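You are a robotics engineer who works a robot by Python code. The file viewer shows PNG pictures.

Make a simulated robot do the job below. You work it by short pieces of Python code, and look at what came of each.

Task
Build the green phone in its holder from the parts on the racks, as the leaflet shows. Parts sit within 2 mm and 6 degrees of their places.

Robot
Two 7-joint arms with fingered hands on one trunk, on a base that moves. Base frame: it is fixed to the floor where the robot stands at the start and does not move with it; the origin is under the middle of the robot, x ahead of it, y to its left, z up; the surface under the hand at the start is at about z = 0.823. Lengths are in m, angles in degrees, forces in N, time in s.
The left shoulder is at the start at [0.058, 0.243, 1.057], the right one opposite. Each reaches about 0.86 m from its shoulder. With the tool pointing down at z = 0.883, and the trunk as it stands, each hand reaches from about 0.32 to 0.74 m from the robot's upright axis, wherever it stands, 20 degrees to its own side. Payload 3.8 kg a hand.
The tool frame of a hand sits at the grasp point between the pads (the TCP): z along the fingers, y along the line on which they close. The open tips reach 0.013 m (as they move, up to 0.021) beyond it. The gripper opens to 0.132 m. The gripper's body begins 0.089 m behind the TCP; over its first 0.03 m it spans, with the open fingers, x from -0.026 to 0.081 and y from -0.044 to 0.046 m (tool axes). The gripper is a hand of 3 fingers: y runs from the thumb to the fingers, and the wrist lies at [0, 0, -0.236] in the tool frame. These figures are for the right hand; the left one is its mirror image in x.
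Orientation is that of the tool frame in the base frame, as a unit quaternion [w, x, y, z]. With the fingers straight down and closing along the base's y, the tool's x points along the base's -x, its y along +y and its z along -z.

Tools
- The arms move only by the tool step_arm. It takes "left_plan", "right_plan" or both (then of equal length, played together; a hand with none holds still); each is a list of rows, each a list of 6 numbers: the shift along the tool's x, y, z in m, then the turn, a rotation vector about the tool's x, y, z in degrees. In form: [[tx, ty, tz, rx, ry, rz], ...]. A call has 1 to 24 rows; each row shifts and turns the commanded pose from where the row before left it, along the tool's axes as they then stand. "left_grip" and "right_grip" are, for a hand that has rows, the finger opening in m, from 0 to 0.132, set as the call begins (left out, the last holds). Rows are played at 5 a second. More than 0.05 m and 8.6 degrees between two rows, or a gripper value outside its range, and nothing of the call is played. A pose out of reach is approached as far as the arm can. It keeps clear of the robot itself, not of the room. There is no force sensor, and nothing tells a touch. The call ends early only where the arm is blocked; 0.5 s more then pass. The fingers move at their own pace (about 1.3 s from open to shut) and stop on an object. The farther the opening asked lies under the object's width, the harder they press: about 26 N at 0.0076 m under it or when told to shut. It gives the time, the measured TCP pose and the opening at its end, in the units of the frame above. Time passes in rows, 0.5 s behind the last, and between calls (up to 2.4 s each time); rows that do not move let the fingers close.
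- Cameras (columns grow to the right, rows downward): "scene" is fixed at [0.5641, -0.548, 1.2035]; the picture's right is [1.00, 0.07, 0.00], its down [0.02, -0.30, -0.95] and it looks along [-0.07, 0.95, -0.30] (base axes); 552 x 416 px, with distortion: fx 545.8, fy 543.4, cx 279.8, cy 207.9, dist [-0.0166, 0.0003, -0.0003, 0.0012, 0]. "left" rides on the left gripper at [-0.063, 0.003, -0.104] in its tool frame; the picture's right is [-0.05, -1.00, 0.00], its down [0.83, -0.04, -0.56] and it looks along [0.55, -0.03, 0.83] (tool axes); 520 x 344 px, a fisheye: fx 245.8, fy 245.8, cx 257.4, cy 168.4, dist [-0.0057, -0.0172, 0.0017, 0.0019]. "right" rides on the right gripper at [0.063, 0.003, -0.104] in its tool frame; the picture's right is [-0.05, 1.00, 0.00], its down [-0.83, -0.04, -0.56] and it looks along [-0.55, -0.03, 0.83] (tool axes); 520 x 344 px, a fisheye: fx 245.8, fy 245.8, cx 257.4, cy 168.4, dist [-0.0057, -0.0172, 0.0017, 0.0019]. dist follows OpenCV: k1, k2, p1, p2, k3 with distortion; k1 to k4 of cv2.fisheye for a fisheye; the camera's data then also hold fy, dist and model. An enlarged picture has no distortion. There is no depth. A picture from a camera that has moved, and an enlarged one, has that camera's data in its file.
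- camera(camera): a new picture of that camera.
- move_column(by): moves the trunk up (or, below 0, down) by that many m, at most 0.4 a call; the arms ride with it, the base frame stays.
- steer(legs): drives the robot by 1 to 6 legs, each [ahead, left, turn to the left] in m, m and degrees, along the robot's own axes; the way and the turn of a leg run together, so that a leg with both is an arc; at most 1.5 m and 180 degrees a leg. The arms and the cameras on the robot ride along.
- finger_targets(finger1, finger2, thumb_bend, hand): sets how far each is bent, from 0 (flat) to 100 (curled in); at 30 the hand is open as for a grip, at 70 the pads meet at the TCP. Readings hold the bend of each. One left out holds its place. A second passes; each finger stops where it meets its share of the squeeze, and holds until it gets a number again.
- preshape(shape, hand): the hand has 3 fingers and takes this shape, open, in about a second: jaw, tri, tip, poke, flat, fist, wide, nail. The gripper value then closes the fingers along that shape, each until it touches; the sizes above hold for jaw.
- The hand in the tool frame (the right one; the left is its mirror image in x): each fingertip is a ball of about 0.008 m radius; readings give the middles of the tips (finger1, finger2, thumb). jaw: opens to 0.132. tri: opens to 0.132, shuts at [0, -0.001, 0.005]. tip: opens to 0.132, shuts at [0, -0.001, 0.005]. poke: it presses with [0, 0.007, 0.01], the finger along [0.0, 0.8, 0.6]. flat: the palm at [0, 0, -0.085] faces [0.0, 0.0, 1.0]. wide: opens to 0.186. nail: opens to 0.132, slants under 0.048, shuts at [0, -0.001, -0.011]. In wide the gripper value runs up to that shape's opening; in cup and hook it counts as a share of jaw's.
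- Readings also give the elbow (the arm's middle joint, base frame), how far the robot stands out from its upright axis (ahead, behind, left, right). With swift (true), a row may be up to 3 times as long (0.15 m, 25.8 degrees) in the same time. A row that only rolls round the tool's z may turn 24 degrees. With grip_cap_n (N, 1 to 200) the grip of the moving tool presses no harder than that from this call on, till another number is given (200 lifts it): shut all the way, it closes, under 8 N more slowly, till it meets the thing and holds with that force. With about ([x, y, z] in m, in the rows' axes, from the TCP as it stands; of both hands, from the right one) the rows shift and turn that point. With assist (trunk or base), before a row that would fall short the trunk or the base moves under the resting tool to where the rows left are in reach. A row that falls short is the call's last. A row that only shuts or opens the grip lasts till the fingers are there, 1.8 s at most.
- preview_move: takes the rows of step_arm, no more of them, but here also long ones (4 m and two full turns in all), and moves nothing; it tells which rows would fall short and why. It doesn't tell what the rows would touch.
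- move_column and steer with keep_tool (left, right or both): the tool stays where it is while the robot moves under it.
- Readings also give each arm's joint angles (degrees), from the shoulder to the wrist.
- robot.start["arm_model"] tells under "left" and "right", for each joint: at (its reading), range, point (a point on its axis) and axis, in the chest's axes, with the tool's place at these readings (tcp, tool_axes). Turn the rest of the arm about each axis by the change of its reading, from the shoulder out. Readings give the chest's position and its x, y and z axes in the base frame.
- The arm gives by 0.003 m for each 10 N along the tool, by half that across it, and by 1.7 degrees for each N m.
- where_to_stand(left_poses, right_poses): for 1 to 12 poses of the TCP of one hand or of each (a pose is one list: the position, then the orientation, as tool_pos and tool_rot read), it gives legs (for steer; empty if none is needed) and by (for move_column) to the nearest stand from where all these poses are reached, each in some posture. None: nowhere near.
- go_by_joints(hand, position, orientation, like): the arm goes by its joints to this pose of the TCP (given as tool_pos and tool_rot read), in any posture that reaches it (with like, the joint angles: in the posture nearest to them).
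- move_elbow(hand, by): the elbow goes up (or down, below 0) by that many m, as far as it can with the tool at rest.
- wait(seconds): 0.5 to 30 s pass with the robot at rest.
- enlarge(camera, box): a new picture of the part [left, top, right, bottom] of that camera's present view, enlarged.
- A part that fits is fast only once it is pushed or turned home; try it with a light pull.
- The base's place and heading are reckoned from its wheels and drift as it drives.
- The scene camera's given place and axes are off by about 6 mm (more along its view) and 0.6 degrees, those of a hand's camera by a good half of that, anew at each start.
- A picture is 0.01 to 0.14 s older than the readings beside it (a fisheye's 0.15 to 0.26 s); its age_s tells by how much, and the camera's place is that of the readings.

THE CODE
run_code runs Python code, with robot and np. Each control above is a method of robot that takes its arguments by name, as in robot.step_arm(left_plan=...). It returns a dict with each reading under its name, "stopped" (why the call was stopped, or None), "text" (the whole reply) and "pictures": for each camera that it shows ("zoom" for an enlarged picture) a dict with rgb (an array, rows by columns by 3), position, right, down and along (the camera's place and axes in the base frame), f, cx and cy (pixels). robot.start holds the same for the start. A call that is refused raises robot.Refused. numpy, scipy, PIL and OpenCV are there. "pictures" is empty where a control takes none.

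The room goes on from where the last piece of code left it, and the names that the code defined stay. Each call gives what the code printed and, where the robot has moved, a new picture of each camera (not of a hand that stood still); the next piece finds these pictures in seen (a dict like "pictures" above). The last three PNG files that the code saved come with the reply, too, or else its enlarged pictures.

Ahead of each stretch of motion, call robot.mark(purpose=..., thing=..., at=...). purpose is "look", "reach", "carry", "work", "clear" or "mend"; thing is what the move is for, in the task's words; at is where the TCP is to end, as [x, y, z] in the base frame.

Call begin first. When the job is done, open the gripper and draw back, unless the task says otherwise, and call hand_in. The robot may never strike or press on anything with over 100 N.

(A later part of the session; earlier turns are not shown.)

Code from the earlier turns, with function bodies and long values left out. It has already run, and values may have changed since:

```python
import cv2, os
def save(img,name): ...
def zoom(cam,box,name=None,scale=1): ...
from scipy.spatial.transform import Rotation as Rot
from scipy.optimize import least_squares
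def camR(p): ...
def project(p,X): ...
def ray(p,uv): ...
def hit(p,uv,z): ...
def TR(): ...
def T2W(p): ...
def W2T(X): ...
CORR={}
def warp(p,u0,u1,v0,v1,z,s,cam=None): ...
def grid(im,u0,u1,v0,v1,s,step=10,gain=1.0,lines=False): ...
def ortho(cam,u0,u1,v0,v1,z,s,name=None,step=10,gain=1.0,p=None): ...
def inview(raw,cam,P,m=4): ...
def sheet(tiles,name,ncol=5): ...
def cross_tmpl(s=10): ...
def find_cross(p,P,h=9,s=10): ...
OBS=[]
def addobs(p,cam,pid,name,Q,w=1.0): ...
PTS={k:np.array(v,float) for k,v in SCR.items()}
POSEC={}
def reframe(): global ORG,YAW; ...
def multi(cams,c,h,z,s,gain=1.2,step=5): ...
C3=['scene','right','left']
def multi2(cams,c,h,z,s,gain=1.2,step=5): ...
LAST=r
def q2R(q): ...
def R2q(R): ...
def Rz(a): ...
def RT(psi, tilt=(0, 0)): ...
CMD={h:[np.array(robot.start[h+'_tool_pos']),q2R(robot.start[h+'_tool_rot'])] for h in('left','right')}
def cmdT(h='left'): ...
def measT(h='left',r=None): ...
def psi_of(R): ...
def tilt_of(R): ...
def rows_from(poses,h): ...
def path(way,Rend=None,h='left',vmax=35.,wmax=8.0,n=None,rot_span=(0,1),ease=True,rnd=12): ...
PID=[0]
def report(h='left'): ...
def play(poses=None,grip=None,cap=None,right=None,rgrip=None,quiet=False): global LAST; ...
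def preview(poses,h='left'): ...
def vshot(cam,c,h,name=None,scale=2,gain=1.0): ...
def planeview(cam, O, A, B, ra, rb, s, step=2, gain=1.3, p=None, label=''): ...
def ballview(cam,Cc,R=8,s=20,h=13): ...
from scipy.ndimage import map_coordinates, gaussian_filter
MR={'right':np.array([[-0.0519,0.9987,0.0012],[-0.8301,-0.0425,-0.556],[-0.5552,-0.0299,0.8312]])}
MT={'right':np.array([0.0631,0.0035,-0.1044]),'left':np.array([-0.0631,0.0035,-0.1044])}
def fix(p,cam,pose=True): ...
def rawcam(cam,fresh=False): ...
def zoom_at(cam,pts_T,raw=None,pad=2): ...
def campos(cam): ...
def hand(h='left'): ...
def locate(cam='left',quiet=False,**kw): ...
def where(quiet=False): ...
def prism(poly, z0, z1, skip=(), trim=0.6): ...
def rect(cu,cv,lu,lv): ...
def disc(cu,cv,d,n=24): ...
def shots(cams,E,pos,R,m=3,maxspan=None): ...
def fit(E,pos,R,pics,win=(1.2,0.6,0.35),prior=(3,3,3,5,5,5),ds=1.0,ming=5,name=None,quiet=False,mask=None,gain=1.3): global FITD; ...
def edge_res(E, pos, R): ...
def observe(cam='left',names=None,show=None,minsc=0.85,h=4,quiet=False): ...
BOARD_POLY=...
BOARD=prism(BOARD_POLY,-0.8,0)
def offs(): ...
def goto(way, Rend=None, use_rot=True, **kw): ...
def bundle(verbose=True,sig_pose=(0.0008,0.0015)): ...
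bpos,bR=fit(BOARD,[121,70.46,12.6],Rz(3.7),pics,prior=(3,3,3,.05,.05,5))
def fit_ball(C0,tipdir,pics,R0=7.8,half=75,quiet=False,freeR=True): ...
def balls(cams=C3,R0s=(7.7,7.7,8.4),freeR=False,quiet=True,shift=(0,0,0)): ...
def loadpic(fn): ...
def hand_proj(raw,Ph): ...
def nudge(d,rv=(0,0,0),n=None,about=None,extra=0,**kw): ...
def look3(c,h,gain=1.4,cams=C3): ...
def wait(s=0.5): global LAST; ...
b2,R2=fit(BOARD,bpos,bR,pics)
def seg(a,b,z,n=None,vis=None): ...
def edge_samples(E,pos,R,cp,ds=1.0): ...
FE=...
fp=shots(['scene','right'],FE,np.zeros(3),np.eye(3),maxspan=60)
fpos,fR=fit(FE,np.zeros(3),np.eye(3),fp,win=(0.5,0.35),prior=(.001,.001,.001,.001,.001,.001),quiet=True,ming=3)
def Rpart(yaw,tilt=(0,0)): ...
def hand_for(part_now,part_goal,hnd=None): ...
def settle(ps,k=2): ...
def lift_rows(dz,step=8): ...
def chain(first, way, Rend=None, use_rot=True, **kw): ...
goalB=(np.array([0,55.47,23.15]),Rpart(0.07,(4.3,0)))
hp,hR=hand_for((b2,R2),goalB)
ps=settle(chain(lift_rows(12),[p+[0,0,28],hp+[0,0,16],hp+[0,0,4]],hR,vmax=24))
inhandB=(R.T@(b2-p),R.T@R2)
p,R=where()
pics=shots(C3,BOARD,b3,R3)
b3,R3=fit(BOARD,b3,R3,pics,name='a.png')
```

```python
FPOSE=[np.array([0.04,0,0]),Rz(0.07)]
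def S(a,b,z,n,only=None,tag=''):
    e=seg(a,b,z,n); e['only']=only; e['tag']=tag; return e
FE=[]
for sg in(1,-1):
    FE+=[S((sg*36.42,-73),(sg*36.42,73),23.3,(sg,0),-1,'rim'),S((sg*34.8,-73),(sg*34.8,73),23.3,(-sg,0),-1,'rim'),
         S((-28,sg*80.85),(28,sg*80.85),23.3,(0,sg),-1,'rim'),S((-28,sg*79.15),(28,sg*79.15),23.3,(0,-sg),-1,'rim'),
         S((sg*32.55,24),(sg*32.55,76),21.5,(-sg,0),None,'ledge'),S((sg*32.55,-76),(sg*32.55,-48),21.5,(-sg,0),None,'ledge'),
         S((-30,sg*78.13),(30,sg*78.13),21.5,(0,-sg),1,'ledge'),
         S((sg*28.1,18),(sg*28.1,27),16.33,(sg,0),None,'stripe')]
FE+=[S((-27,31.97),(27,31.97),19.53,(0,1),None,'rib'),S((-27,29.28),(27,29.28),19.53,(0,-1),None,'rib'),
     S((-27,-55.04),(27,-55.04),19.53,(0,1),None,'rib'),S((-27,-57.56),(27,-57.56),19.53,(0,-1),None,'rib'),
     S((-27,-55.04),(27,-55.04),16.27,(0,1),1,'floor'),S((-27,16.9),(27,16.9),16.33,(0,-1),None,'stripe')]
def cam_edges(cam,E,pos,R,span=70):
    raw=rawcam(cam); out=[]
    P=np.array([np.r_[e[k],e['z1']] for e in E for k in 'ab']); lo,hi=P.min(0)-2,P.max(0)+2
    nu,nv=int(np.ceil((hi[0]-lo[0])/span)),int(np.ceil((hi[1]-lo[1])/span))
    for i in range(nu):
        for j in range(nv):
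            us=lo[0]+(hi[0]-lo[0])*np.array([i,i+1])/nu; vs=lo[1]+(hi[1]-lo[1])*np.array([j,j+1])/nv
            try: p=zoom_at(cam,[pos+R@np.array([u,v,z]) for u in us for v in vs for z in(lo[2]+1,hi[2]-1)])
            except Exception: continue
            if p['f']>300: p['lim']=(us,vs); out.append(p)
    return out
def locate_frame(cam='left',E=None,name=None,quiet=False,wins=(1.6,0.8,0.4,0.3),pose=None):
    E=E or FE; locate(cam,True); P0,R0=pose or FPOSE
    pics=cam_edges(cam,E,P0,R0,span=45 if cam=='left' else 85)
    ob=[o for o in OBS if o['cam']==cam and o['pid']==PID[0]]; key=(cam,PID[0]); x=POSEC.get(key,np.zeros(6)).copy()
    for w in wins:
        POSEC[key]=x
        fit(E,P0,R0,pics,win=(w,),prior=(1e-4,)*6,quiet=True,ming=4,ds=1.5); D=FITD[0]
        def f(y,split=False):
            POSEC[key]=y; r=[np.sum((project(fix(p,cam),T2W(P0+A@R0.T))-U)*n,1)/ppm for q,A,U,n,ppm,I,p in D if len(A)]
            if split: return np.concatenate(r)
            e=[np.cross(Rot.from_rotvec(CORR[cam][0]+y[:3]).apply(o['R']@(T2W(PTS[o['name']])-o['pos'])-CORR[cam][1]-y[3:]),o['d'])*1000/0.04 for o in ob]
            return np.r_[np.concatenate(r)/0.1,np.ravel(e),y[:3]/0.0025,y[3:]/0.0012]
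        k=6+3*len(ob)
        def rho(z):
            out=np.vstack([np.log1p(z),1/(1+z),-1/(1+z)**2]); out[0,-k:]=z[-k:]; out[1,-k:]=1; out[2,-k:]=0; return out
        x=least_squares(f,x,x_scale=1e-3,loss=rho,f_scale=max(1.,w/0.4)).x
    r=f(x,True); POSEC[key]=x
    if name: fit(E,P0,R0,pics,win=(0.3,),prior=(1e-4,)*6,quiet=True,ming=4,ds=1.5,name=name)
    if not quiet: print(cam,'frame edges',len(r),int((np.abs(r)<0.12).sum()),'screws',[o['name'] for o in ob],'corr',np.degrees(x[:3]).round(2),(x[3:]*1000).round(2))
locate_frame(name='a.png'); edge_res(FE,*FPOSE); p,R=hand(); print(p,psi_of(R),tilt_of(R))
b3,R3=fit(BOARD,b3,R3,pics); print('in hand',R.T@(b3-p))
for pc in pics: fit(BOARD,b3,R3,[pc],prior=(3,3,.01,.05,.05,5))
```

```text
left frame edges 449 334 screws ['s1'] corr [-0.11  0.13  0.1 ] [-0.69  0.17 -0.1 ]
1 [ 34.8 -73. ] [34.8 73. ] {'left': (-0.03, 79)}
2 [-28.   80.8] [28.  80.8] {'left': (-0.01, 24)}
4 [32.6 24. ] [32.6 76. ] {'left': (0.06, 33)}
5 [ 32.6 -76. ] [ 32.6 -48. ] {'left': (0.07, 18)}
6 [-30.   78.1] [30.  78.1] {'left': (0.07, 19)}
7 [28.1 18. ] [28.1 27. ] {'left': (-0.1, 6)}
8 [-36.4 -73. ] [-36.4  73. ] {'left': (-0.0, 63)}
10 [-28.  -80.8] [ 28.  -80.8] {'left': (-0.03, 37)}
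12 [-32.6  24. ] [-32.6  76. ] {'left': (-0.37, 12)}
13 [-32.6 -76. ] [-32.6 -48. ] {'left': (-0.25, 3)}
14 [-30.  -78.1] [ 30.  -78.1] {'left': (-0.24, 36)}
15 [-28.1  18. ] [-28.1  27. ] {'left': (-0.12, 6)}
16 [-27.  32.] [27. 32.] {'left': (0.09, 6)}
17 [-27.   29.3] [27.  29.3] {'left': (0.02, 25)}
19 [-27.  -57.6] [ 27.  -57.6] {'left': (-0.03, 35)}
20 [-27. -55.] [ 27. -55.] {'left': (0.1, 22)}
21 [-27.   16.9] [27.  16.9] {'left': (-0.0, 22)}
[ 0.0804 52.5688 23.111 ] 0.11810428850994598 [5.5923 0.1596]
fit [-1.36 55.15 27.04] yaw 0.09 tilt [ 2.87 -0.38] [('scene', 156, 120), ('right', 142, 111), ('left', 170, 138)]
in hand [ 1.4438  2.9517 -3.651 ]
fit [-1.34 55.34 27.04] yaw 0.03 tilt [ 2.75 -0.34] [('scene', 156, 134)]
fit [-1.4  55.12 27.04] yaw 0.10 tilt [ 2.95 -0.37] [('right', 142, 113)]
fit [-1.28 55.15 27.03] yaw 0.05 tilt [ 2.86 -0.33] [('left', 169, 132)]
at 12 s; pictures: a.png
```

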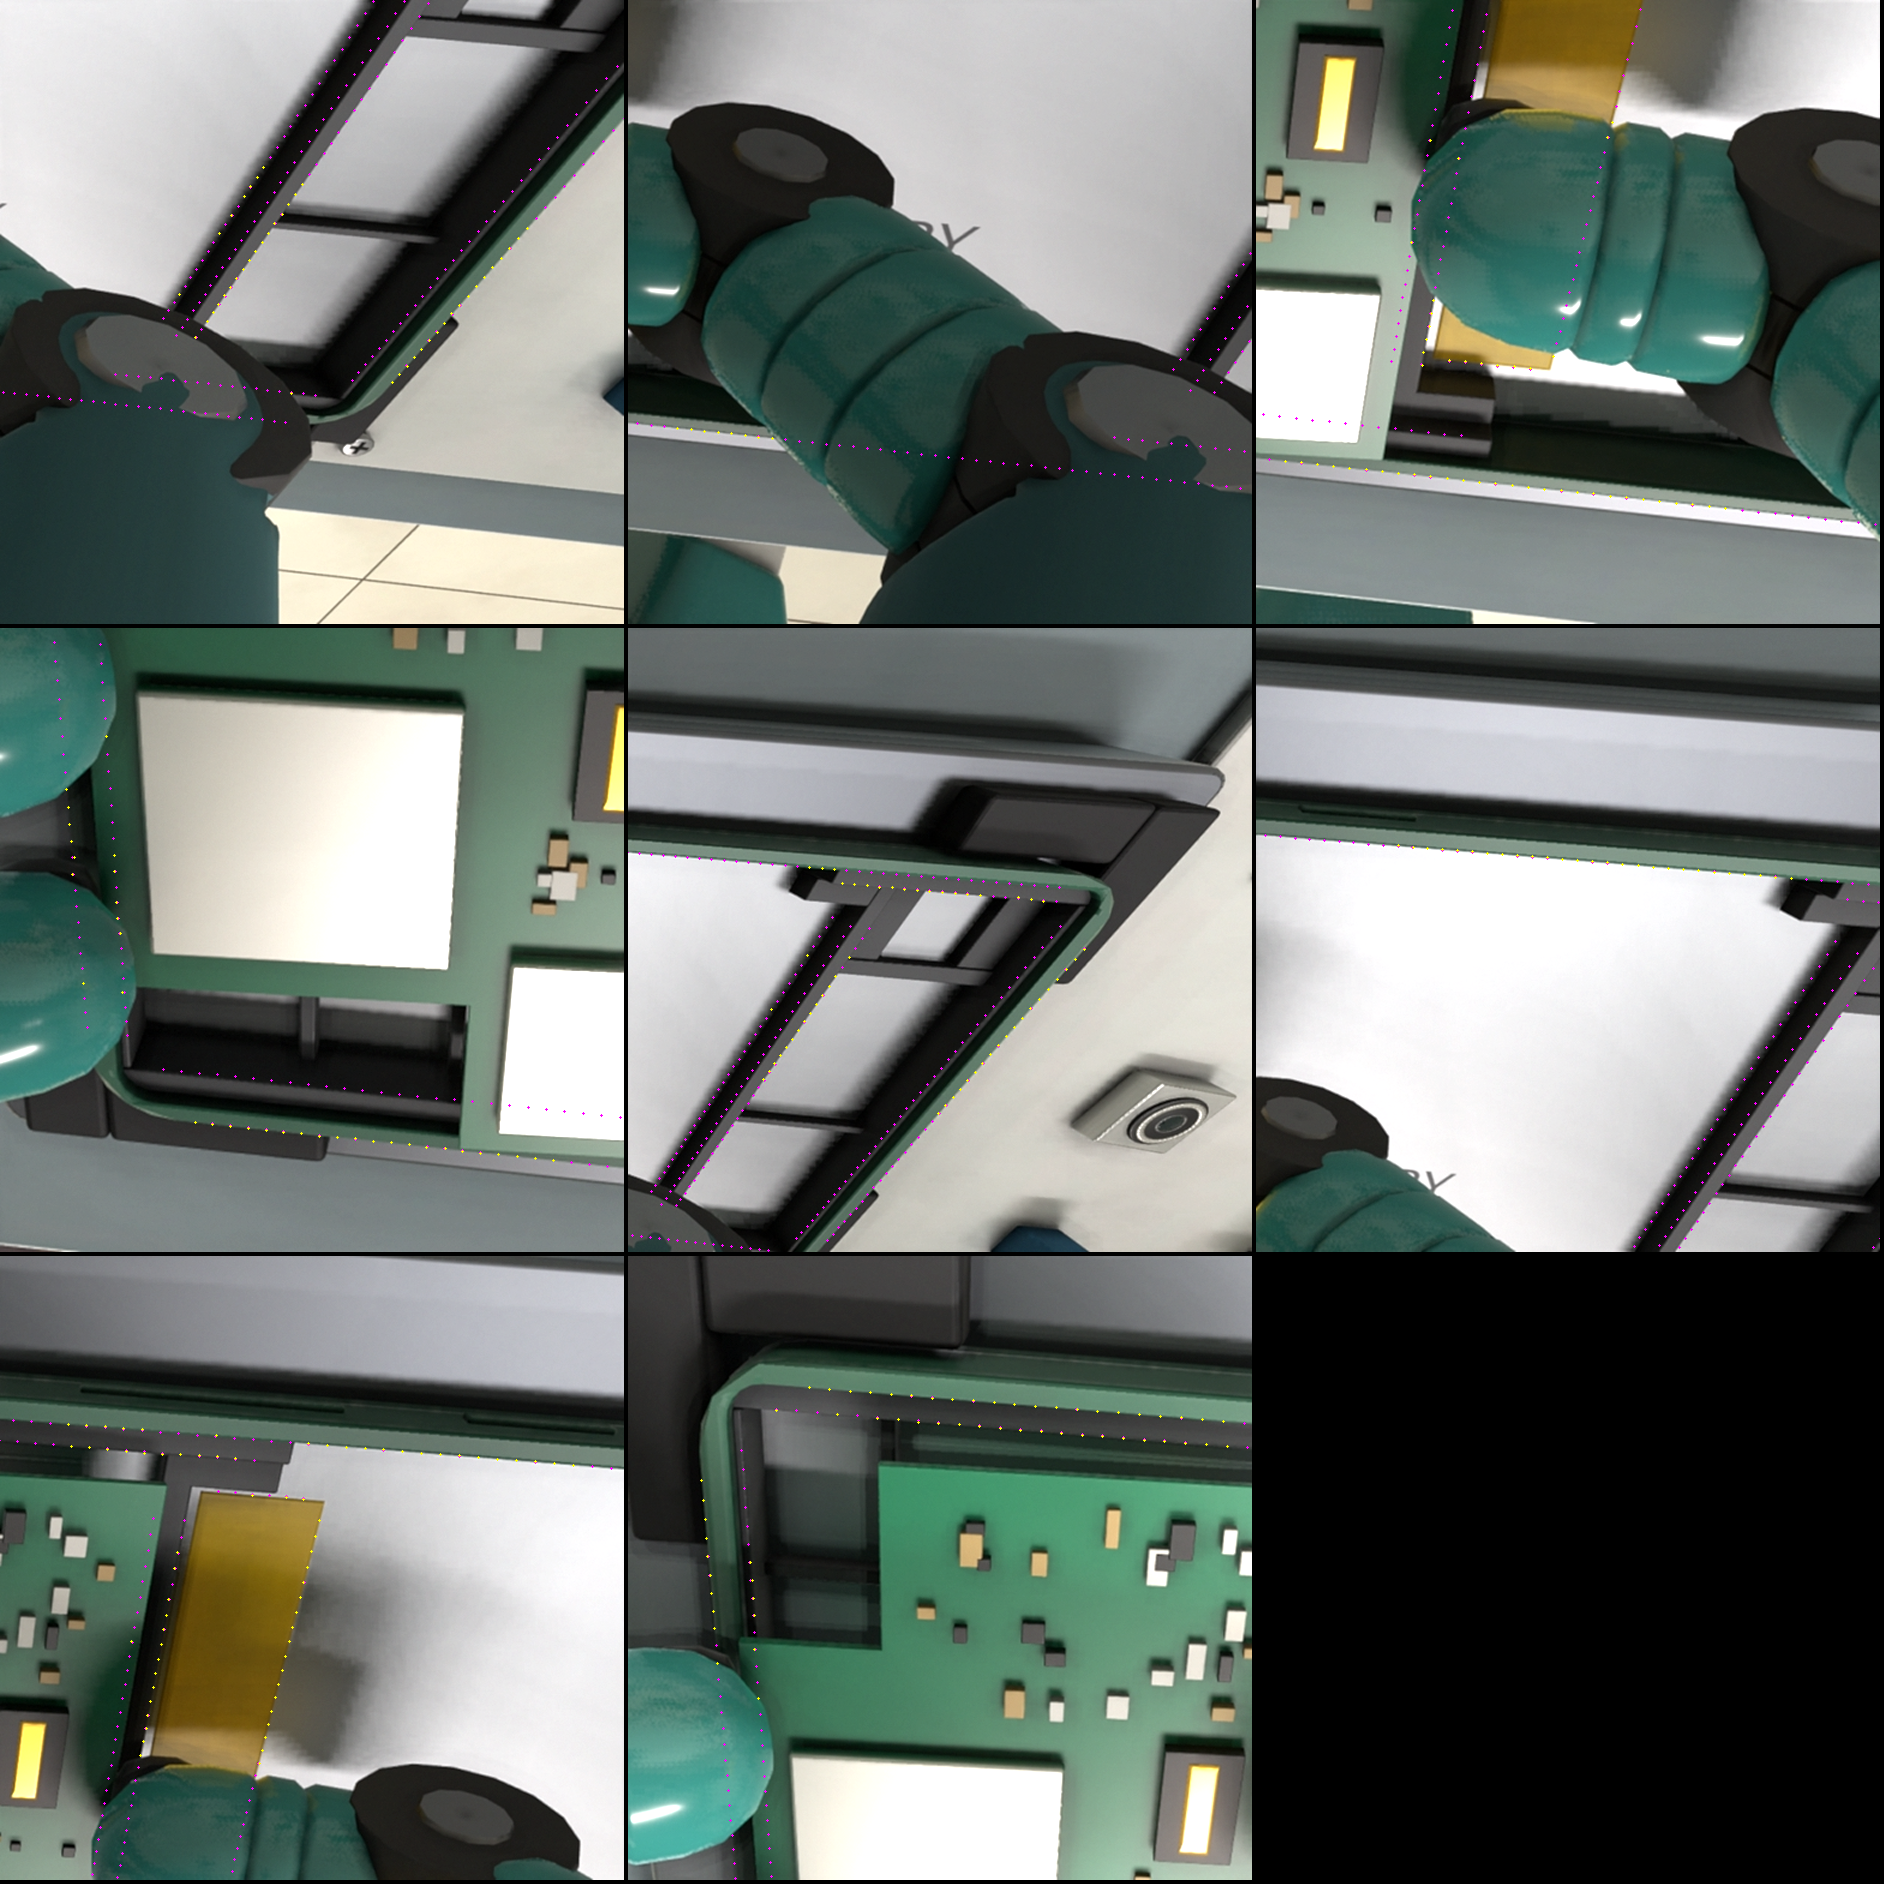

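```python
_,i1=vshot('scene',b3+R3@np.array([-11.5,22.25,1]),(7,2,4),gain=2.0,scale=1)
_,i2=vshot('right',b3+R3@np.array([-11.5,22.25,1]),(7,4,4),gain=1.8,scale=1)
_,i3=vshot('right',b3+R3@np.array([0,-23,0]),(7,4,4),gain=1.8,scale=1)
_,i4=vshot('left',b3+R3@np.array([2,-23,0]),(7,4,4),gain=1.5,scale=1)
sheet([i1,i2,i3,i4],'a.png',2); B=balls(freeR=True)
```

```text
f1 table [11.31 80.39 37.12] hand [-11.26  29.03 -11.26] R 7.46 read [-11.9  27.9 -11.7]
f2 table [-11.83  79.59  36.96] hand [ 11.88  28.27 -11.12] R 6.92 read [ 11.8  27.9 -11.2]
th table [-0.5  25.96 33.36] hand [  0.67 -25.49 -12.79] R 8.33 read [  0.5 -27.7 -11.1]
at 12 s; pictures: a.png
```

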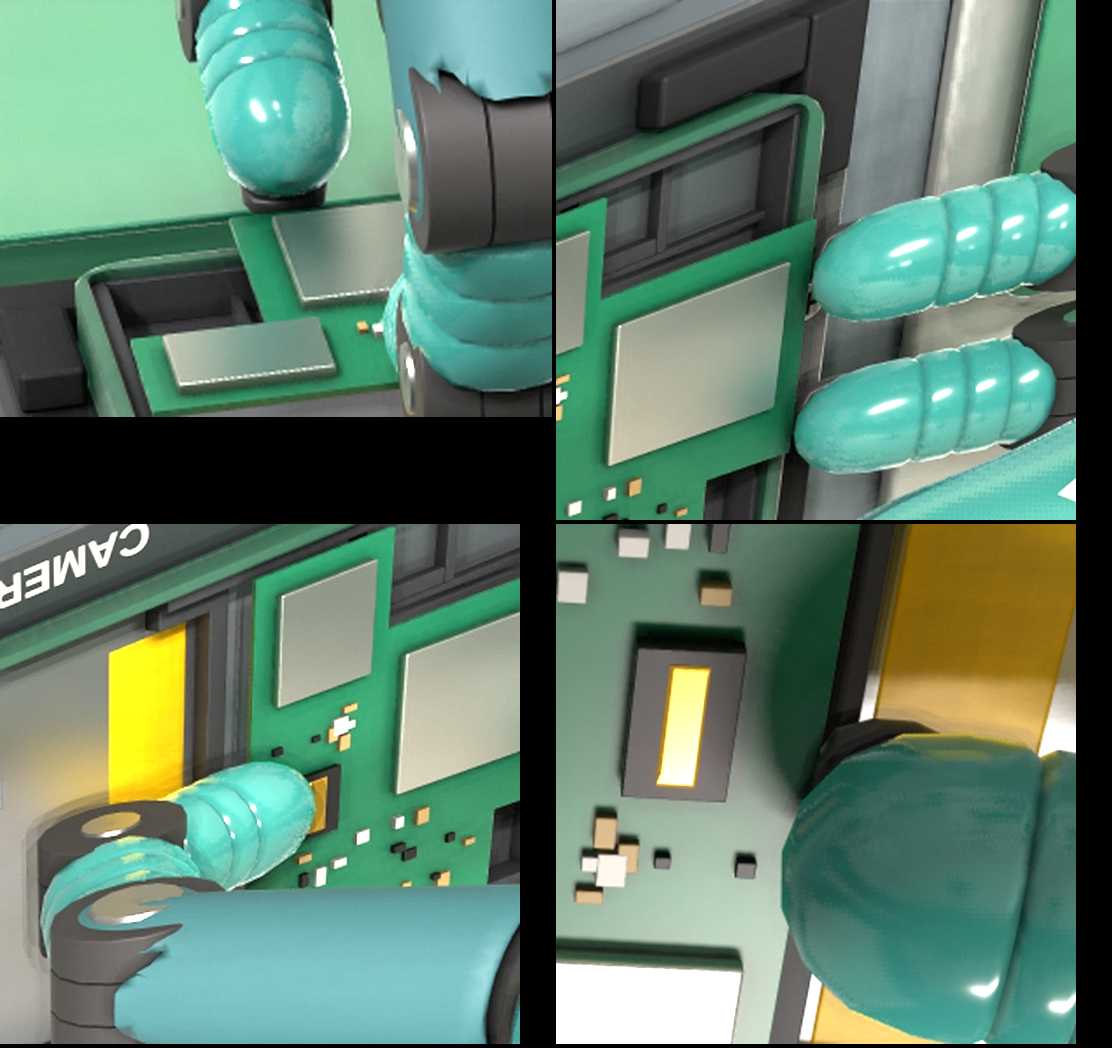

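```python
def track(E,inh,cams=C3,name=None,frame=True,prior=(3,3,3,5,5,5),quiet=False,win=(1.2,0.6,0.35),**kw):
    if frame: locate_frame(quiet=True)
    else: locate('left',True)
    if 'right' in cams: locate('right',True)
    p,R=hand(); P,Q=p+R@inh[0],R@inh[1]
    pics=shots(cams,E,P,Q); P,Q=fit(E,P,Q,pics,name=name,prior=prior,win=win,**kw)
    c,Rc=cmdT(); new=(R.T@(P-p),R.T@Q)
    print('  hand',p.round(2),'psi %.2f'%psi_of(R),tilt_of(R).round(2),'-cmd',(p-c).round(2),'| in hand',new[0].round(2),'slip',(new[0]-inh[0]).round(2),np.degrees(Rot.from_matrix(new[1]@inh[1].T).as_rotvec()).round(2))
    return P,Q,new,pics
inhandB=(R.T@(b3-p),R.T@R3)
nudge([1.33,0.32,-2.9],n=2,extra=2)
b3,R3,inhandB,pics=track(BOARD,inhandB)
for pc in pics: fit(BOARD,b3,R3,[pc],prior=(3,3,.01,.05,.05,5))
```

```text
left t 12.5 meas [ 0.78 52.55 20.79] psi 0.19 tilt [5.39 0.19] | cmd [ 1.05 53.38 20.42] psi -0.09 | w 0.0389 stopped None
   tips [[-11.9, 27.9, -11.7], [11.8, 27.9, -11.2], [0.5, -27.7, -11.1]] bend [62.0, 62.0, 46.0] q [-23.4, 126.4, 46.4, 126.7, -75.7, 70.8, -13.0]
left no screws seen
fit [ 0.71 55.59 24.75] yaw -0.19 tilt [2.46 0.85] [('scene', 68, 52), ('right', 31, 10), ('left', 145, 100)]
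  hand [ 2.63 53.07 21.52] psi 0.20 [5.5  0.39] -cmd [ 1.59 -0.31  1.1 ] | in hand [ 1.94  2.82 -2.96] slip [ 0.49 -0.13  0.69] [0.31 0.97 0.48]
fit [ 0.12 55.38 24.75] yaw -0.00 tilt [2.47 0.89] [('scene', 82, 58)]
fit [-0.03 55.47 24.75] yaw -0.29 tilt [2.4  0.89] [('right', 92, 54)]
fit [ 0.77 55.59 24.75] yaw -0.22 tilt [2.47 0.8 ] [('left', 153, 109)]
at 13 s; pictures: scene, left, 558_zoom.png, 559_zoom.png, 560_zoom.png
```

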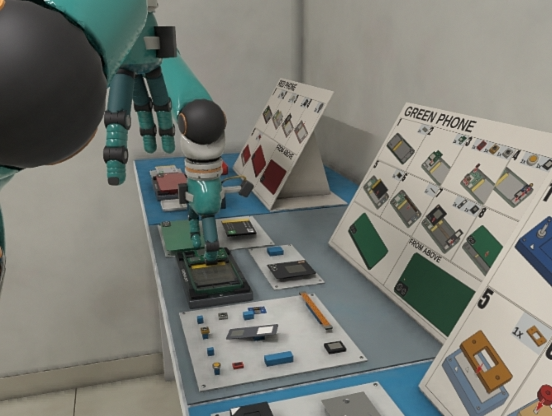

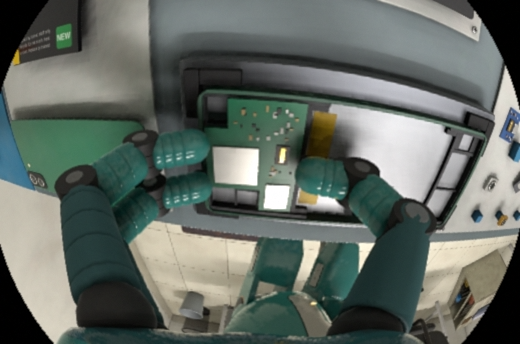

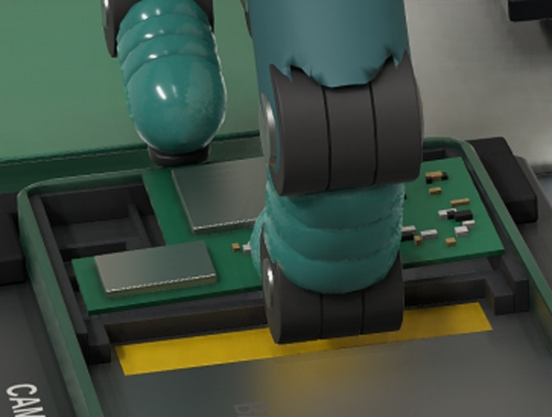

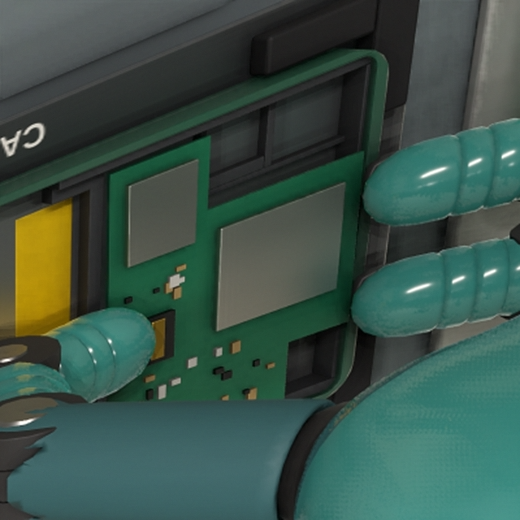

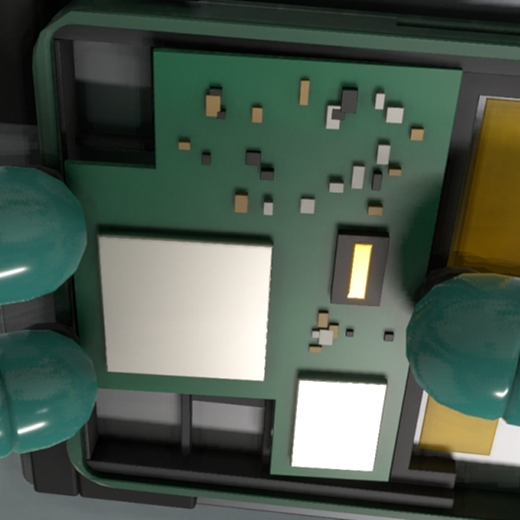

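```python
OFF=[np.array([0.0804,52.5688,23.111])-np.array([-0.28,53.06,23.32]),RT(0.118,(5.5923,0.1596))@cmdT()[1].T]
def seed():
    c,Rc=cmdT(); p,R=c+OFF[0],OFF[1]@Rc
    Rw=TR()@R; pos=T2W(p)+Rw@MT['left']; Rc2=MR['left']@Rw.T
    raw=rawcam('left'); R0=camR(raw)
    rv=Rot.from_matrix(Rc2@R0.T).as_rotvec(); dt=R0@(pos-raw['position'])
    x=np.r_[rv-CORR['left'][0],dt-CORR['left'][1]]; POSEC['left',PID[0]]=x; return x
def keep_off():
    d,dR=offs(); OFF[0],OFF[1]=d,dR
def locate(cam='left',quiet=False,**kw):
    x0=seed() if cam=='left' else np.zeros(6)
    if cam=='right':
        prev=[k for k in POSEC if k[0]=='right']; 
    observe(cam,quiet=True,**kw)
    ob=[o for o in OBS if o['cam']==cam and o['pid']==PID[0]]
    if not ob:
        if not quiet: print(cam,'no screws seen')
        return x0
    def f(x,raw=False):
        rv=CORR[cam][0]+x[:3]; dt=CORR[cam][1]+x[3:]; e=[]
        for o in ob:
            loc=Rot.from_rotvec(rv).apply(o['R']@(T2W(PTS[o['name']])-o['pos'])-dt); e.append(np.cross(loc,o['d'])*1000)
        e=np.array(e)
        if raw: return e
        return np.r_[e.ravel()/0.04,(x-x0)[:3]/0.002,(x-x0)[3:]/0.0008]
    s=least_squares(f,x0,x_scale=1e-3,loss='soft_l1',f_scale=2.); POSEC[cam,PID[0]]=s.x
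    if not quiet: print(cam,'located by',[o['name'] for o in ob],'res',np.linalg.norm(f(s.x,True),axis=1).round(2),'vs seed',np.degrees((s.x-x0)[:3]).round(2),((s.x-x0)[3:]*1000).round(2))
    return x0
def locate_frame(cam='left',E=None,name=None,quiet=False,wins=(1.0,0.6,0.4,0.3),pose=None):
    E=E or FE; x0=locate(cam,True); P0,R0=pose or FPOSE
    pics=cam_edges(cam,E,P0,R0,span=45 if cam=='left' else 85)
    ob=[o for o in OBS if o['cam']==cam and o['pid']==PID[0]]; key=(cam,PID[0]); x=POSEC.get(key,np.zeros(6)).copy()
    for w in wins:
        POSEC[key]=x
        fit(E,P0,R0,pics,win=(w,),prior=(1e-4,)*6,quiet=True,ming=4,ds=1.5); D=FITD[0]
        def f(y,split=False):
            POSEC[key]=y; r=[np.sum((project(fix(p,cam),T2W(P0+A@R0.T))-U)*n,1)/ppm for q,A,U,n,ppm,I,p in D if len(A)]
            if split: return np.concatenate(r)
            e=[np.cross(Rot.from_rotvec(CORR[cam][0]+y[:3]).apply(o['R']@(T2W(PTS[o['name']])-o['pos'])-CORR[cam][1]-y[3:]),o['d'])*1000/0.03 for o in ob]
            return np.r_[np.concatenate(r)/0.1,np.ravel(e),(y-x0)[:3]/0.001,(y-x0)[3:]/0.0005]
        k=6+3*len(ob)
        def rho(z):
            out=np.vstack([np.log1p(z),1/(1+z),-1/(1+z)**2]); out[0,-k:]=z[-k:]; out[1,-k:]=1; out[2,-k:]=0; return out
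        x=least_squares(f,x,x_scale=1e-3,loss=rho,f_scale=max(1.,w/0.4)).x
    r=f(x,True); POSEC[key]=x
    if name: fit(E,P0,R0,pics,win=(0.3,),prior=(1e-4,)*6,quiet=True,ming=4,ds=1.5,name=name)
    print(cam,'frame edges',len(r),int((np.abs(r)<0.12).sum()),'screws',[o['name'] for o in ob],'vs seed',np.degrees((x-x0)[:3]).round(2),((x-x0)[3:]*1000).round(2))
inhandB=(np.array([1.4438,2.9517,-3.651]),RT(0.118,(5.5923,0.1596)).T@Rpart(0.09,(2.87,-0.38)))
b3,R3,inh2,pics=track(BOARD,inhandB,name='a.png')
for pc in pics: fit(BOARD,b3,R3,[pc],prior=(3,3,.01,.05,.05,5))
```

```text
left frame edges 465 319 screws [] vs seed [ 0.02  0.   -0.02] [0.33 0.36 0.99]
fit [-0.76 55.17 23.45] yaw -0.04 tilt [ 2.5  -1.96] [('scene', 102, 48), ('right', 104, 67), ('left', 179, 142)]
  hand [ 0.54 52.57 19.58] psi 0.09 [5.58 0.17] -cmd [-0.5  -0.81 -0.84] | in hand [ 1.31  2.96 -3.6 ] slip [-0.13  0.01  0.05] [ 0.36 -1.59 -0.04]
fit [-0.39 55.18 23.45] yaw 0.03 tilt [ 2.35 -1.86] [('scene', 112, 80)]
fit [-0.35 55.17 23.46] yaw 0.04 tilt [ 2.53 -1.9 ] [('right', 120, 81)]
fit [-0.79 55.17 23.45] yaw -0.02 tilt [ 2.56 -2.03] [('left', 180, 144)]
at 13 s; pictures: a.png
```

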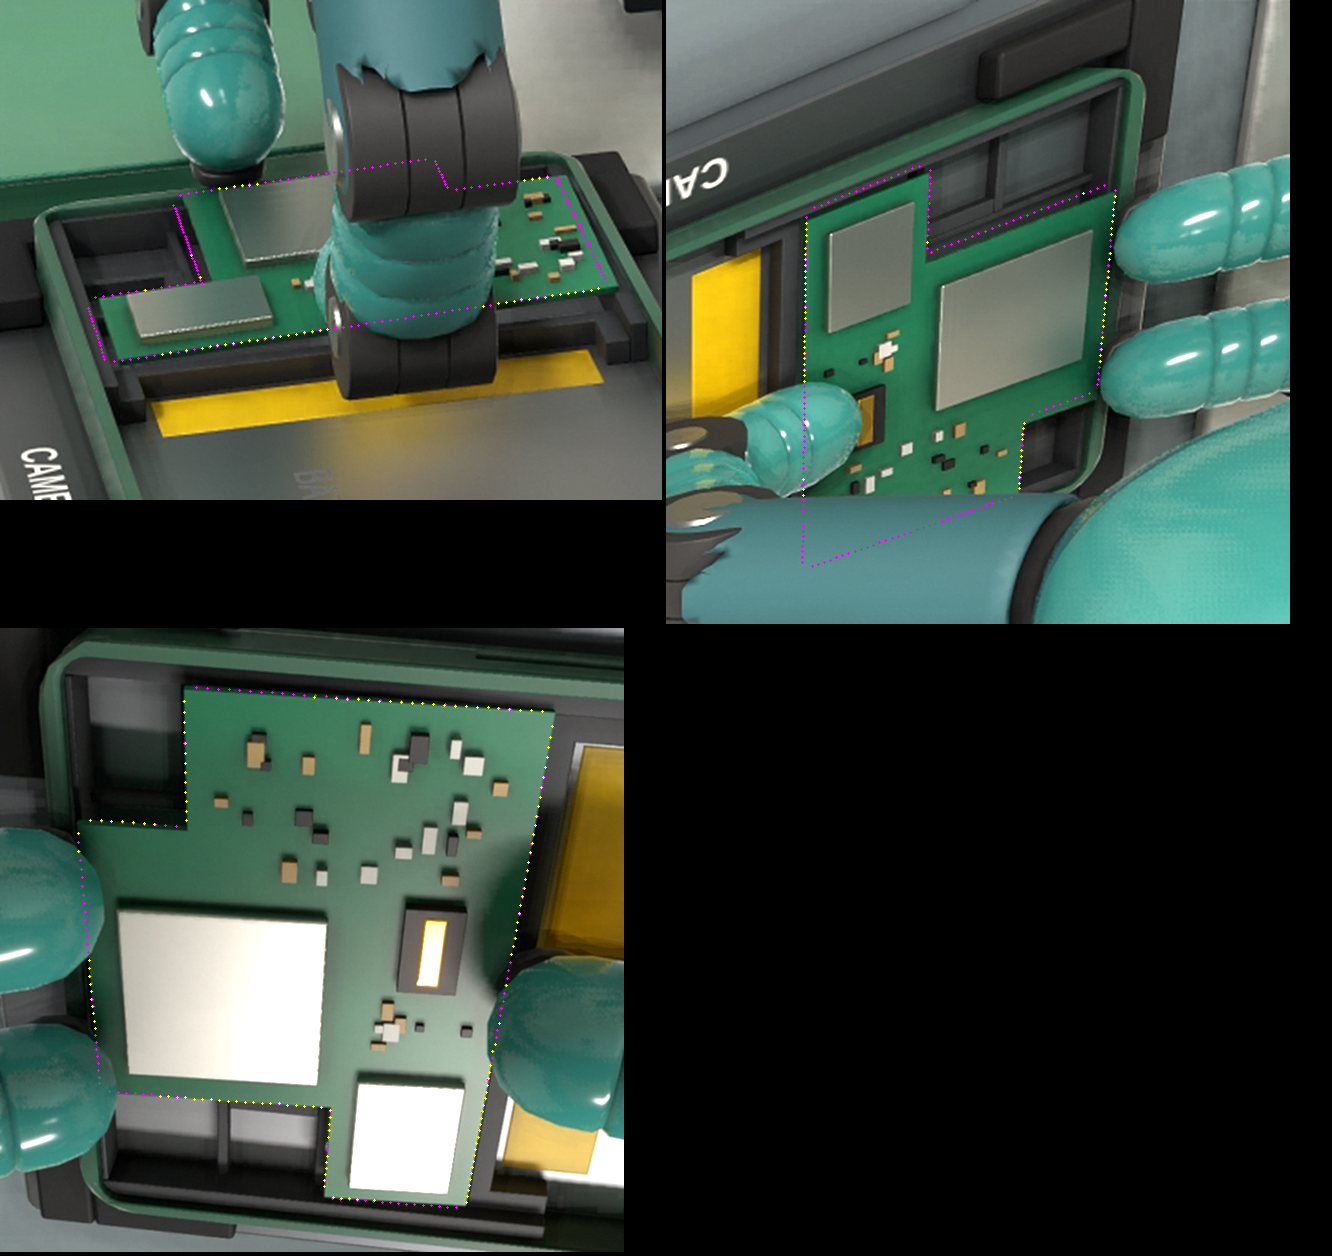

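```python
def detect(E,pos,R,pics,w,ds=1.0,ming=4,mask=None):
    D=[]
    for p in pics:
        if 'sm' not in p: p['sm']=gaussian_filter(np.sqrt(p['rgb'].astype(np.float32)+8)*16,(0.8,0.8,0))
        q=fix(p,p['cam']); cp=W2T(q['position']); A,Tn,I=edge_samples(E,pos,R,cp,ds)
        if len(A) and 'lim' in p:
            us,vs=p['lim']; k=(A[:,0]>=us[0])&(A[:,0]<us[1])&(A[:,1]>=vs[0])&(A[:,1]<vs[1]); A,Tn,I=A[k],Tn[k],I[k]
        if len(A) and mask is not None: k=mask(cp,pos+A@R.T); A,Tn,I=A[k],Tn[k],I[k]
        if not len(A): continue
        X=pos+A@R.T; uv=project(q,T2W(X)); t=project(q,T2W(X+0.3*Tn@R.T))-uv; t/=np.linalg.norm(t,axis=1,keepdims=True); n=np.c_[-t[:,1],t[:,0]]
        ppm=q['f']/((T2W(X)-q['position'])@camR(q)[2]*1000); W=max(w*np.median(ppm),1.5)
        o=np.arange(-W-1,W+1.01,0.25); prof=0
        for dt in(-1.5,0,1.5):
            S_=uv[:,None,:]+o[None,:,None]*n[:,None,:]+dt*t[:,None,:]
            prof=prof+np.stack([map_coordinates(p['sm'][...,c],[S_[...,1],S_[...,0]],order=1,mode='nearest') for c in range(3)],-1)/3
        g=np.linalg.norm(prof[:,8:]-prof[:,:-8],axis=2); oo=o[4:-4]
        j=(g*np.exp(-0.5*(oo/(1.2*W))**2)).argmax(1); r_=np.arange(len(j))
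        for _ in range(6):
            j=np.clip(j,1,len(oo)-2); j=j+(g[r_,j+1]>g[r_,j]).astype(int)-(g[r_,j-1]>g[r_,j]).astype(int)
        H,Wd=p['rgb'].shape[:2]; jj=np.clip(j,0,len(oo)-1)
        ok=(j>0)&(j<len(oo)-1)&(g[r_,jj]>ming)&(uv[:,0]>3)&(uv[:,1]>3)&(uv[:,0]<Wd-4)&(uv[:,1]<H-4)
        if ok.any(): D.append((q,A[ok],(uv+oo[jj][:,None]*n)[ok],n[ok],ppm[ok],I[ok],p))
    return D
def finger_caps():
    # capsules (a,b,r) of the left hand's fingers in the table frame, for occlusion
    p,R=hand(); C=[]
    slant=LAST['left_shape']=='nail' and LAST['left_width']<0.05
    for i,t in enumerate(LAST['left_fingertips']):
        t=np.array(t)*1000+[0.4,1.6,0]; sg=1 if i<2 else -1
        if slant: j1=t+[0,sg*19,-5]; j2=j1+[0,sg*12,-22]
        else: j1=t+[0,sg*3,-20]; j2=j1+[0,sg*9,-24]
        j3=np.array([t[0],sg*36,-88])
        C+=[(t,j1,8.6 if i<2 else 9.4),(j1,j2,11.5),(j2,j3,13)]
    return [(p+R@a,p+R@b,r) for a,b,r in C]
def make_mask(caps,planes=()):
    def mask(cp,X):
        keep=np.ones(len(X),bool); d=X-cp; L=np.linalg.norm(d,axis=1); d=d/L[:,None]
        for a,b,r in caps:
            for s in np.linspace(0,1,7):
                c=a+(b-a)*s; t=np.minimum(d@(c-cp),L); keep&=np.linalg.norm(cp+d*t[:,None]-c,axis=1)>r
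        for poly,P,Q in planes:   # flat occluders (polygon in the part's frame at z=0)
            o=Q.T@(cp-P); e=(X-P)@Q; t=o[2]/(o[2]-e[:,2]+1e-9); h=o+(e-o)*t[:,None]
            cn=np.array(poly,np.float32)
            keep&=~np.array([0<tt<1 and cv2.pointPolygonTest(cn,(float(x),float(y)),True)>-0.8 for (x,y,_),tt in zip(h,t)])
        return keep
    return mask
def overlay(D,res,E,pos,R,name,ds=1.0,gain=1.4,k=1.0):
    tiles=[]
    for (q,A,U,n,ppm,I,p),r in zip(D,res):
        im=np.clip(cv2.resize(p['rgb'],None,fx=k,fy=k,interpolation=cv2.INTER_CUBIC)*float(gain),0,255).astype(np.uint8)
        q=fix(p,p['cam']); A2,_,_=edge_samples(E,pos,R,W2T(q['position']),ds)
        for u in project(q,T2W(pos+A2@R.T)): cv2.circle(im,tuple(np.round((u+.5)*k-.5).astype(int)),1,(255,0,255),-1)
        for u,e in zip(U,r):
            if abs(e)<0.12: cv2.circle(im,tuple(np.round((u+.5)*k-.5).astype(int)),1,(255,255,0),-1)
        tiles.append(im)
    sheet(tiles,name,3)
def track(E,inh=None,pose=None,cams=C3,name=None,frame=True,slip=(0.5,0.5,0.5,2,2,1.5),wins=(0.9,0.6,0.4,0.3),poly=None,ds=1.0,m=4,maxspan=None,FEE=None,occl=True):
    global FITD
    x0=locate('left',True); key=('left',PID[0])
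    if 'right' in cams: locate('right',True)
    ob=[o for o in OBS if o['cam']=='left' and o['pid']==PID[0]]
    FEE=FEE or FE
    def part(y):
        dR=Rot.from_rotvec(np.radians(y[3:])).as_matrix()
        if inh is None: return pose[0]+y[:3],dR@pose[1]
        p,R=hand(); return p+R@inh[0]+y[:3],dR@R@inh[1]
    x=np.r_[POSEC[key]*1000,np.zeros(6)]; P,Q=part(x[6:])
    pics=shots(cams,E,P,Q,m=m,maxspan=maxspan); fpics=cam_edges('left',FEE,*FPOSE,span=45) if frame else []
    caps=finger_caps() if occl else []
    for w in wins:
        POSEC[key]=x[:6]/1000; P,Q=part(x[6:])
        D=detect(E,P,Q,pics,w,ds,mask=make_mask(caps)); DF=detect(FEE,*FPOSE,fpics,w,1.5,mask=make_mask(caps,[(poly,P,Q)] if poly else [])) if frame else []
        def f(y,split=False):
            POSEC[key]=y[:6]/1000; P,Q=part(y[6:])
            r=[np.sum((project(fix(p,p['cam']),T2W(P+A@Q.T))-U)*n,1)/ppm for q,A,U,n,ppm,I,p in D]
            rf=[np.sum((project(fix(p,'left'),T2W(FPOSE[0]+A@FPOSE[1].T))-U)*n,1)/ppm for q,A,U,n,ppm,I,p in DF]
            if split: return r,rf
            e=[np.cross(Rot.from_rotvec(CORR['left'][0]+y[:3]/1000).apply(o['R']@(T2W(PTS[o['name']])-o['pos'])-CORR['left'][1]-y[3:6]/1000),o['d'])*1000/0.03 for o in ob]
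            return np.r_[np.concatenate(r+[np.zeros(0)])/0.09,np.concatenate(rf+[np.zeros(0)])/0.12,np.ravel(e),(y[:3]/1000-x0[:3])/0.001,(y[3:6]/1000-x0[3:])/0.0005,y[6:]/np.array(slip)]
        k=12+3*len(ob)
        def rho(z):
            out=np.vstack([np.log1p(z),1/(1+z),-1/(1+z)**2]); out[0,-k:]=z[-k:]; out[1,-k:]=1; out[2,-k:]=0; return out
        x=least_squares(f,x,loss=rho,f_scale=max(1.,w/0.2)).x
    r,rf=f(x,True); P,Q=part(x[6:]); FITD=(D,r); p,R=hand(); c,Rc=cmdT()
    yaw=np.degrees(np.arctan2(Q[1,0],Q[0,0])); tl=np.degrees(Rot.from_matrix(Q@Rz(-yaw)).as_rotvec())[:2]
    print('PART',P.round(2),'yaw %.2f'%yaw,'tilt',tl.round(2),[(d[6]['cam'],len(a),int((np.abs(a)<0.12).sum())) for d,a in zip(D,r)],'frame',sum(map(len,rf)),sum(int((np.abs(a)<0.12).sum()) for a in rf),[o['name'] for o in ob])
    print('HAND',p.round(2),'psi %.2f'%psi_of(R),tilt_of(R).round(2),'-cmd',(p-c).round(2),'vs seed',(p-c-OFF[0]).round(2),'| slip',x[6:].round(2))
    if name: overlay(D,r,E,P,Q,name,ds)
    global FITF; FITF=(DF,rf)
    return P,Q,(R.T@(P-p),R.T@Q),pics
def flat(poly,z,trim=0.6,only=None):
    E=prism(poly,z,z,trim=trim)
    for e in E: e['only']=only
    return E
BOARD=prism(BOARD_POLY,-0.8,0)+flat(rect(-1.52,8.02,22.1,22.0),1.4,1.0,-1)
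b3,R3,inh2,pics=track(BOARD,inhandB,name='a.png',poly=BOARD_POLY); edge_res(BOARD,b3,R3)
```

```text
PART [ 0.37 54.85 24.35] yaw 0.46 tilt [ 3.78 -1.36] [('scene', 123, 94), ('right', 98, 75), ('left', 146, 90)] frame 357 274 []
HAND [ 0.73 52.56 19.7 ] psi -0.04 [5.65 0.18] -cmd [-0.32 -0.82 -0.73] vs seed [-0.68 -0.33 -0.52] | slip [ 1.08 -0.29  0.72  0.84 -1.04  0.53]
0 [ 32.2 -22.4] [32.2 10.6] {'scene': (0.03, 33), 'left': (-0.3, 15)}
1 [31.6 11.2] [18.5 11.2] {'scene': (0.09, 1), 'left': (-0.09, 12)}
2 [17.8 11.8] [17.8 21.6] {'right': (-0.02, 9), 'left': (-0.27, 9)}
3 [17.2 22.2] [-16.6  22.2] {'scene': (-0.06, 5), 'right': (-0.07, 21), 'left': (0.01, 10)}
4 [-17.2  21.6] [-17.2  -4.6] {'scene': (-0.04, 26), 'right': (0.03, 26), 'left': (0.0, 24)}
5 [-17.8  -5.2] [-31.6  -5.2] {'scene': (-0.54, 8), 'left': (0.44, 2)}
6 [-32.2  -5.8] [-32.2 -22.4] {'scene': (-0.05, 8), 'right': (-0.1, 14), 'left': (0.06, 16)}
7 [-31.6 -23. ] [ 31.6 -23. ] {'scene': (0.21, 39), 'right': (-0.09, 25), 'left': (-0.09, 27)}
9 [ 8.5 19. ] [-11.6  19. ] {'scene': (-0.06, 3), 'right': (-0.02, 3), 'left': (-0.07, 15)}
10 [-12.6  18. ] [-12.6  -2. ] {'left': (0.32, 16)}
at 13 s; pictures: a.png
```

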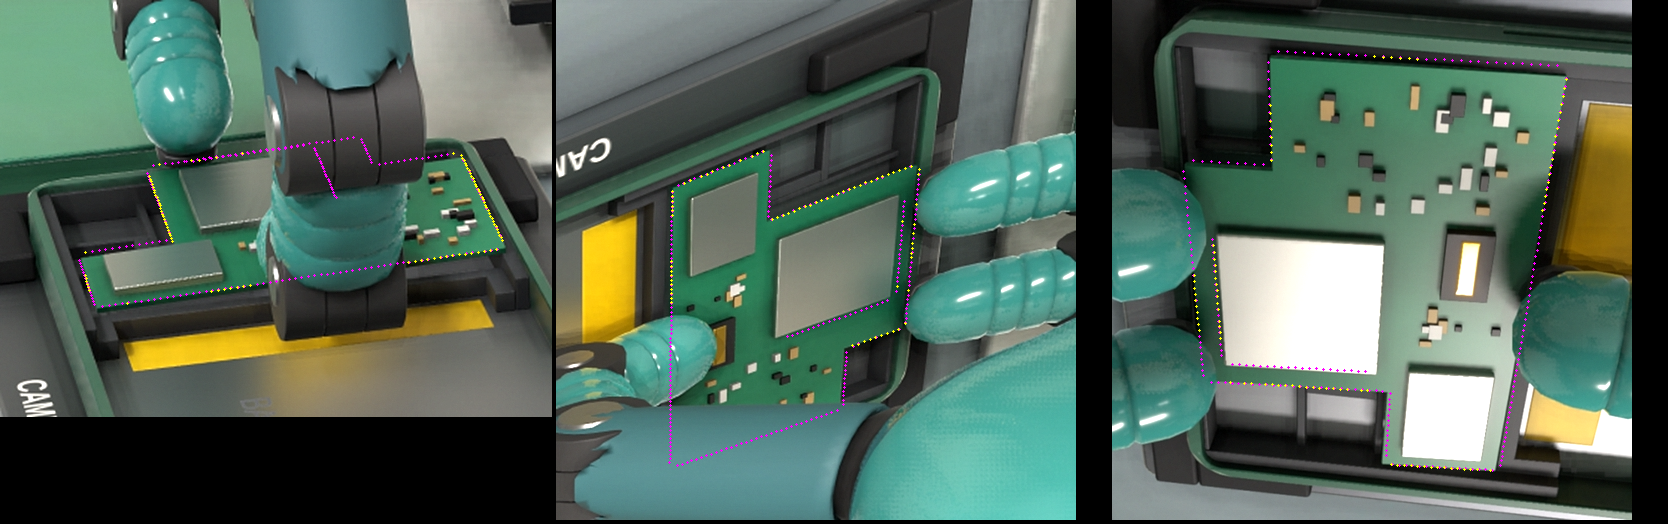

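```python
print([ (c,rawcam(c)['age_s']) for c in C3])
wait()
BOARD=prism(BOARD_POLY,-0.8,0)
b3,R3,inh2,pics=track(BOARD,inhandB,name='a.png',poly=BOARD_POLY); edge_res(BOARD,b3,R3)
FITD=FITF; edge_res(FE,*FPOSE)
```

```text
[('scene', 0.041), ('right', 0.196), ('left', 0.214)]
left t 13.0 meas [ 0.75 52.45 20.79] psi 0.05 tilt [5.39 0.18] | cmd [ 1.05 53.38 20.42] psi -0.09 | w 0.0389 stopped None
   tips [[-11.9, 27.9, -11.7], [11.8, 27.9, -11.2], [0.5, -27.7, -11.1]] bend [62.0, 62.0, 46.0] q [-23.3, 126.4, 46.4, 126.8, -75.7, 70.8, -13.0]
PART [ 0.67 55.11 23.58] yaw 0.09 tilt [ 2.41 -1.74] [('scene', 147, 110), ('right', 123, 107), ('left', 165, 135)] frame 318 227 []
HAND [ 2.04 52.48 19.77] psi 0.11 [5.65 0.34] -cmd [ 0.99 -0.9  -0.65] vs seed [ 0.63 -0.41 -0.44] | slip [ 0.06  0.05 -0.13 -0.51 -1.54 -0.02]
0 [ 32.2 -22.4] [32.2 10.6] {'scene': (-0.05, 33), 'left': (-0.03, 33)}
1 [31.6 11.2] [18.5 11.2] {'scene': (-0.02, 6), 'right': (-0.09, 11), 'left': (-0.06, 13)}
2 [17.8 11.8] [17.8 21.6] {'right': (-0.05, 9), 'left': (0.1, 7)}
3 [17.2 22.2] [-16.6  22.2] {'scene': (0.06, 15), 'right': (0.05, 28), 'left': (0.07, 13)}
4 [-17.2  21.6] [-17.2  -4.6] {'scene': (0.02, 26), 'right': (-0.01, 26), 'left': (0.06, 25)}
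5 [-17.8  -5.2] [-31.6  -5.2] {'scene': (-0.32, 13), 'right': (-0.16, 8), 'left': (0.02, 12)}
6 [-32.2  -5.8] [-32.2 -22.4] {'scene': (-0.09, 16), 'right': (-0.06, 16), 'left': (-0.3, 16)}
7 [-31.6 -23. ] [ 31.6 -23. ] {'scene': (-0.21, 38), 'right': (0.05, 25), 'left': (-0.02, 46)}
1 [ 34.8 -73. ] [34.8 73. ] {'left': (-0.0, 82)}
2 [-28.   80.8] [28.  80.8] {'left': (0.04, 9)}
4 [32.6 24. ] [32.6 76. ] {'left': (0.1, 13)}
5 [ 32.6 -76. ] [ 32.6 -48. ] {'left': (0.03, 16)}
6 [-30.   78.1] [30.  78.1] {'left': (0.05, 8)}
7 [28.1 18. ] [28.1 27. ] {'left': (0.08, 6)}
10 [-28.  -80.8] [ 28.  -80.8] {'left': (-0.1, 30)}
12 [-32.6  24. ] [-32.6  76. ] {'left': (0.19, 3)}
13 [-32.6 -76. ] [-32.6 -48. ] {'left': (0.29, 4)}
14 [-30.  -78.1] [ 30.  -78.1] {'left': (-0.15, 35)}
15 [-28.1  18. ] [-28.1  27. ] {'left': (0.1, 2)}
17 [-27.   29.3] [27.  29.3] {'left': (0.05, 21)}
18 [-27. -55.] [ 27. -55.] {'left': (-0.37, 12)}
19 [-27.  -57.6] [ 27.  -57.6] {'left': (-0.07, 29)}
20 [-27. -55.] [ 27. -55.] {'left': (0.05, 29)}
21 [-27.   16.9] [27.  16.9] {'left': (-0.0, 19)}
at 13 s; pictures: scene, a.png
```

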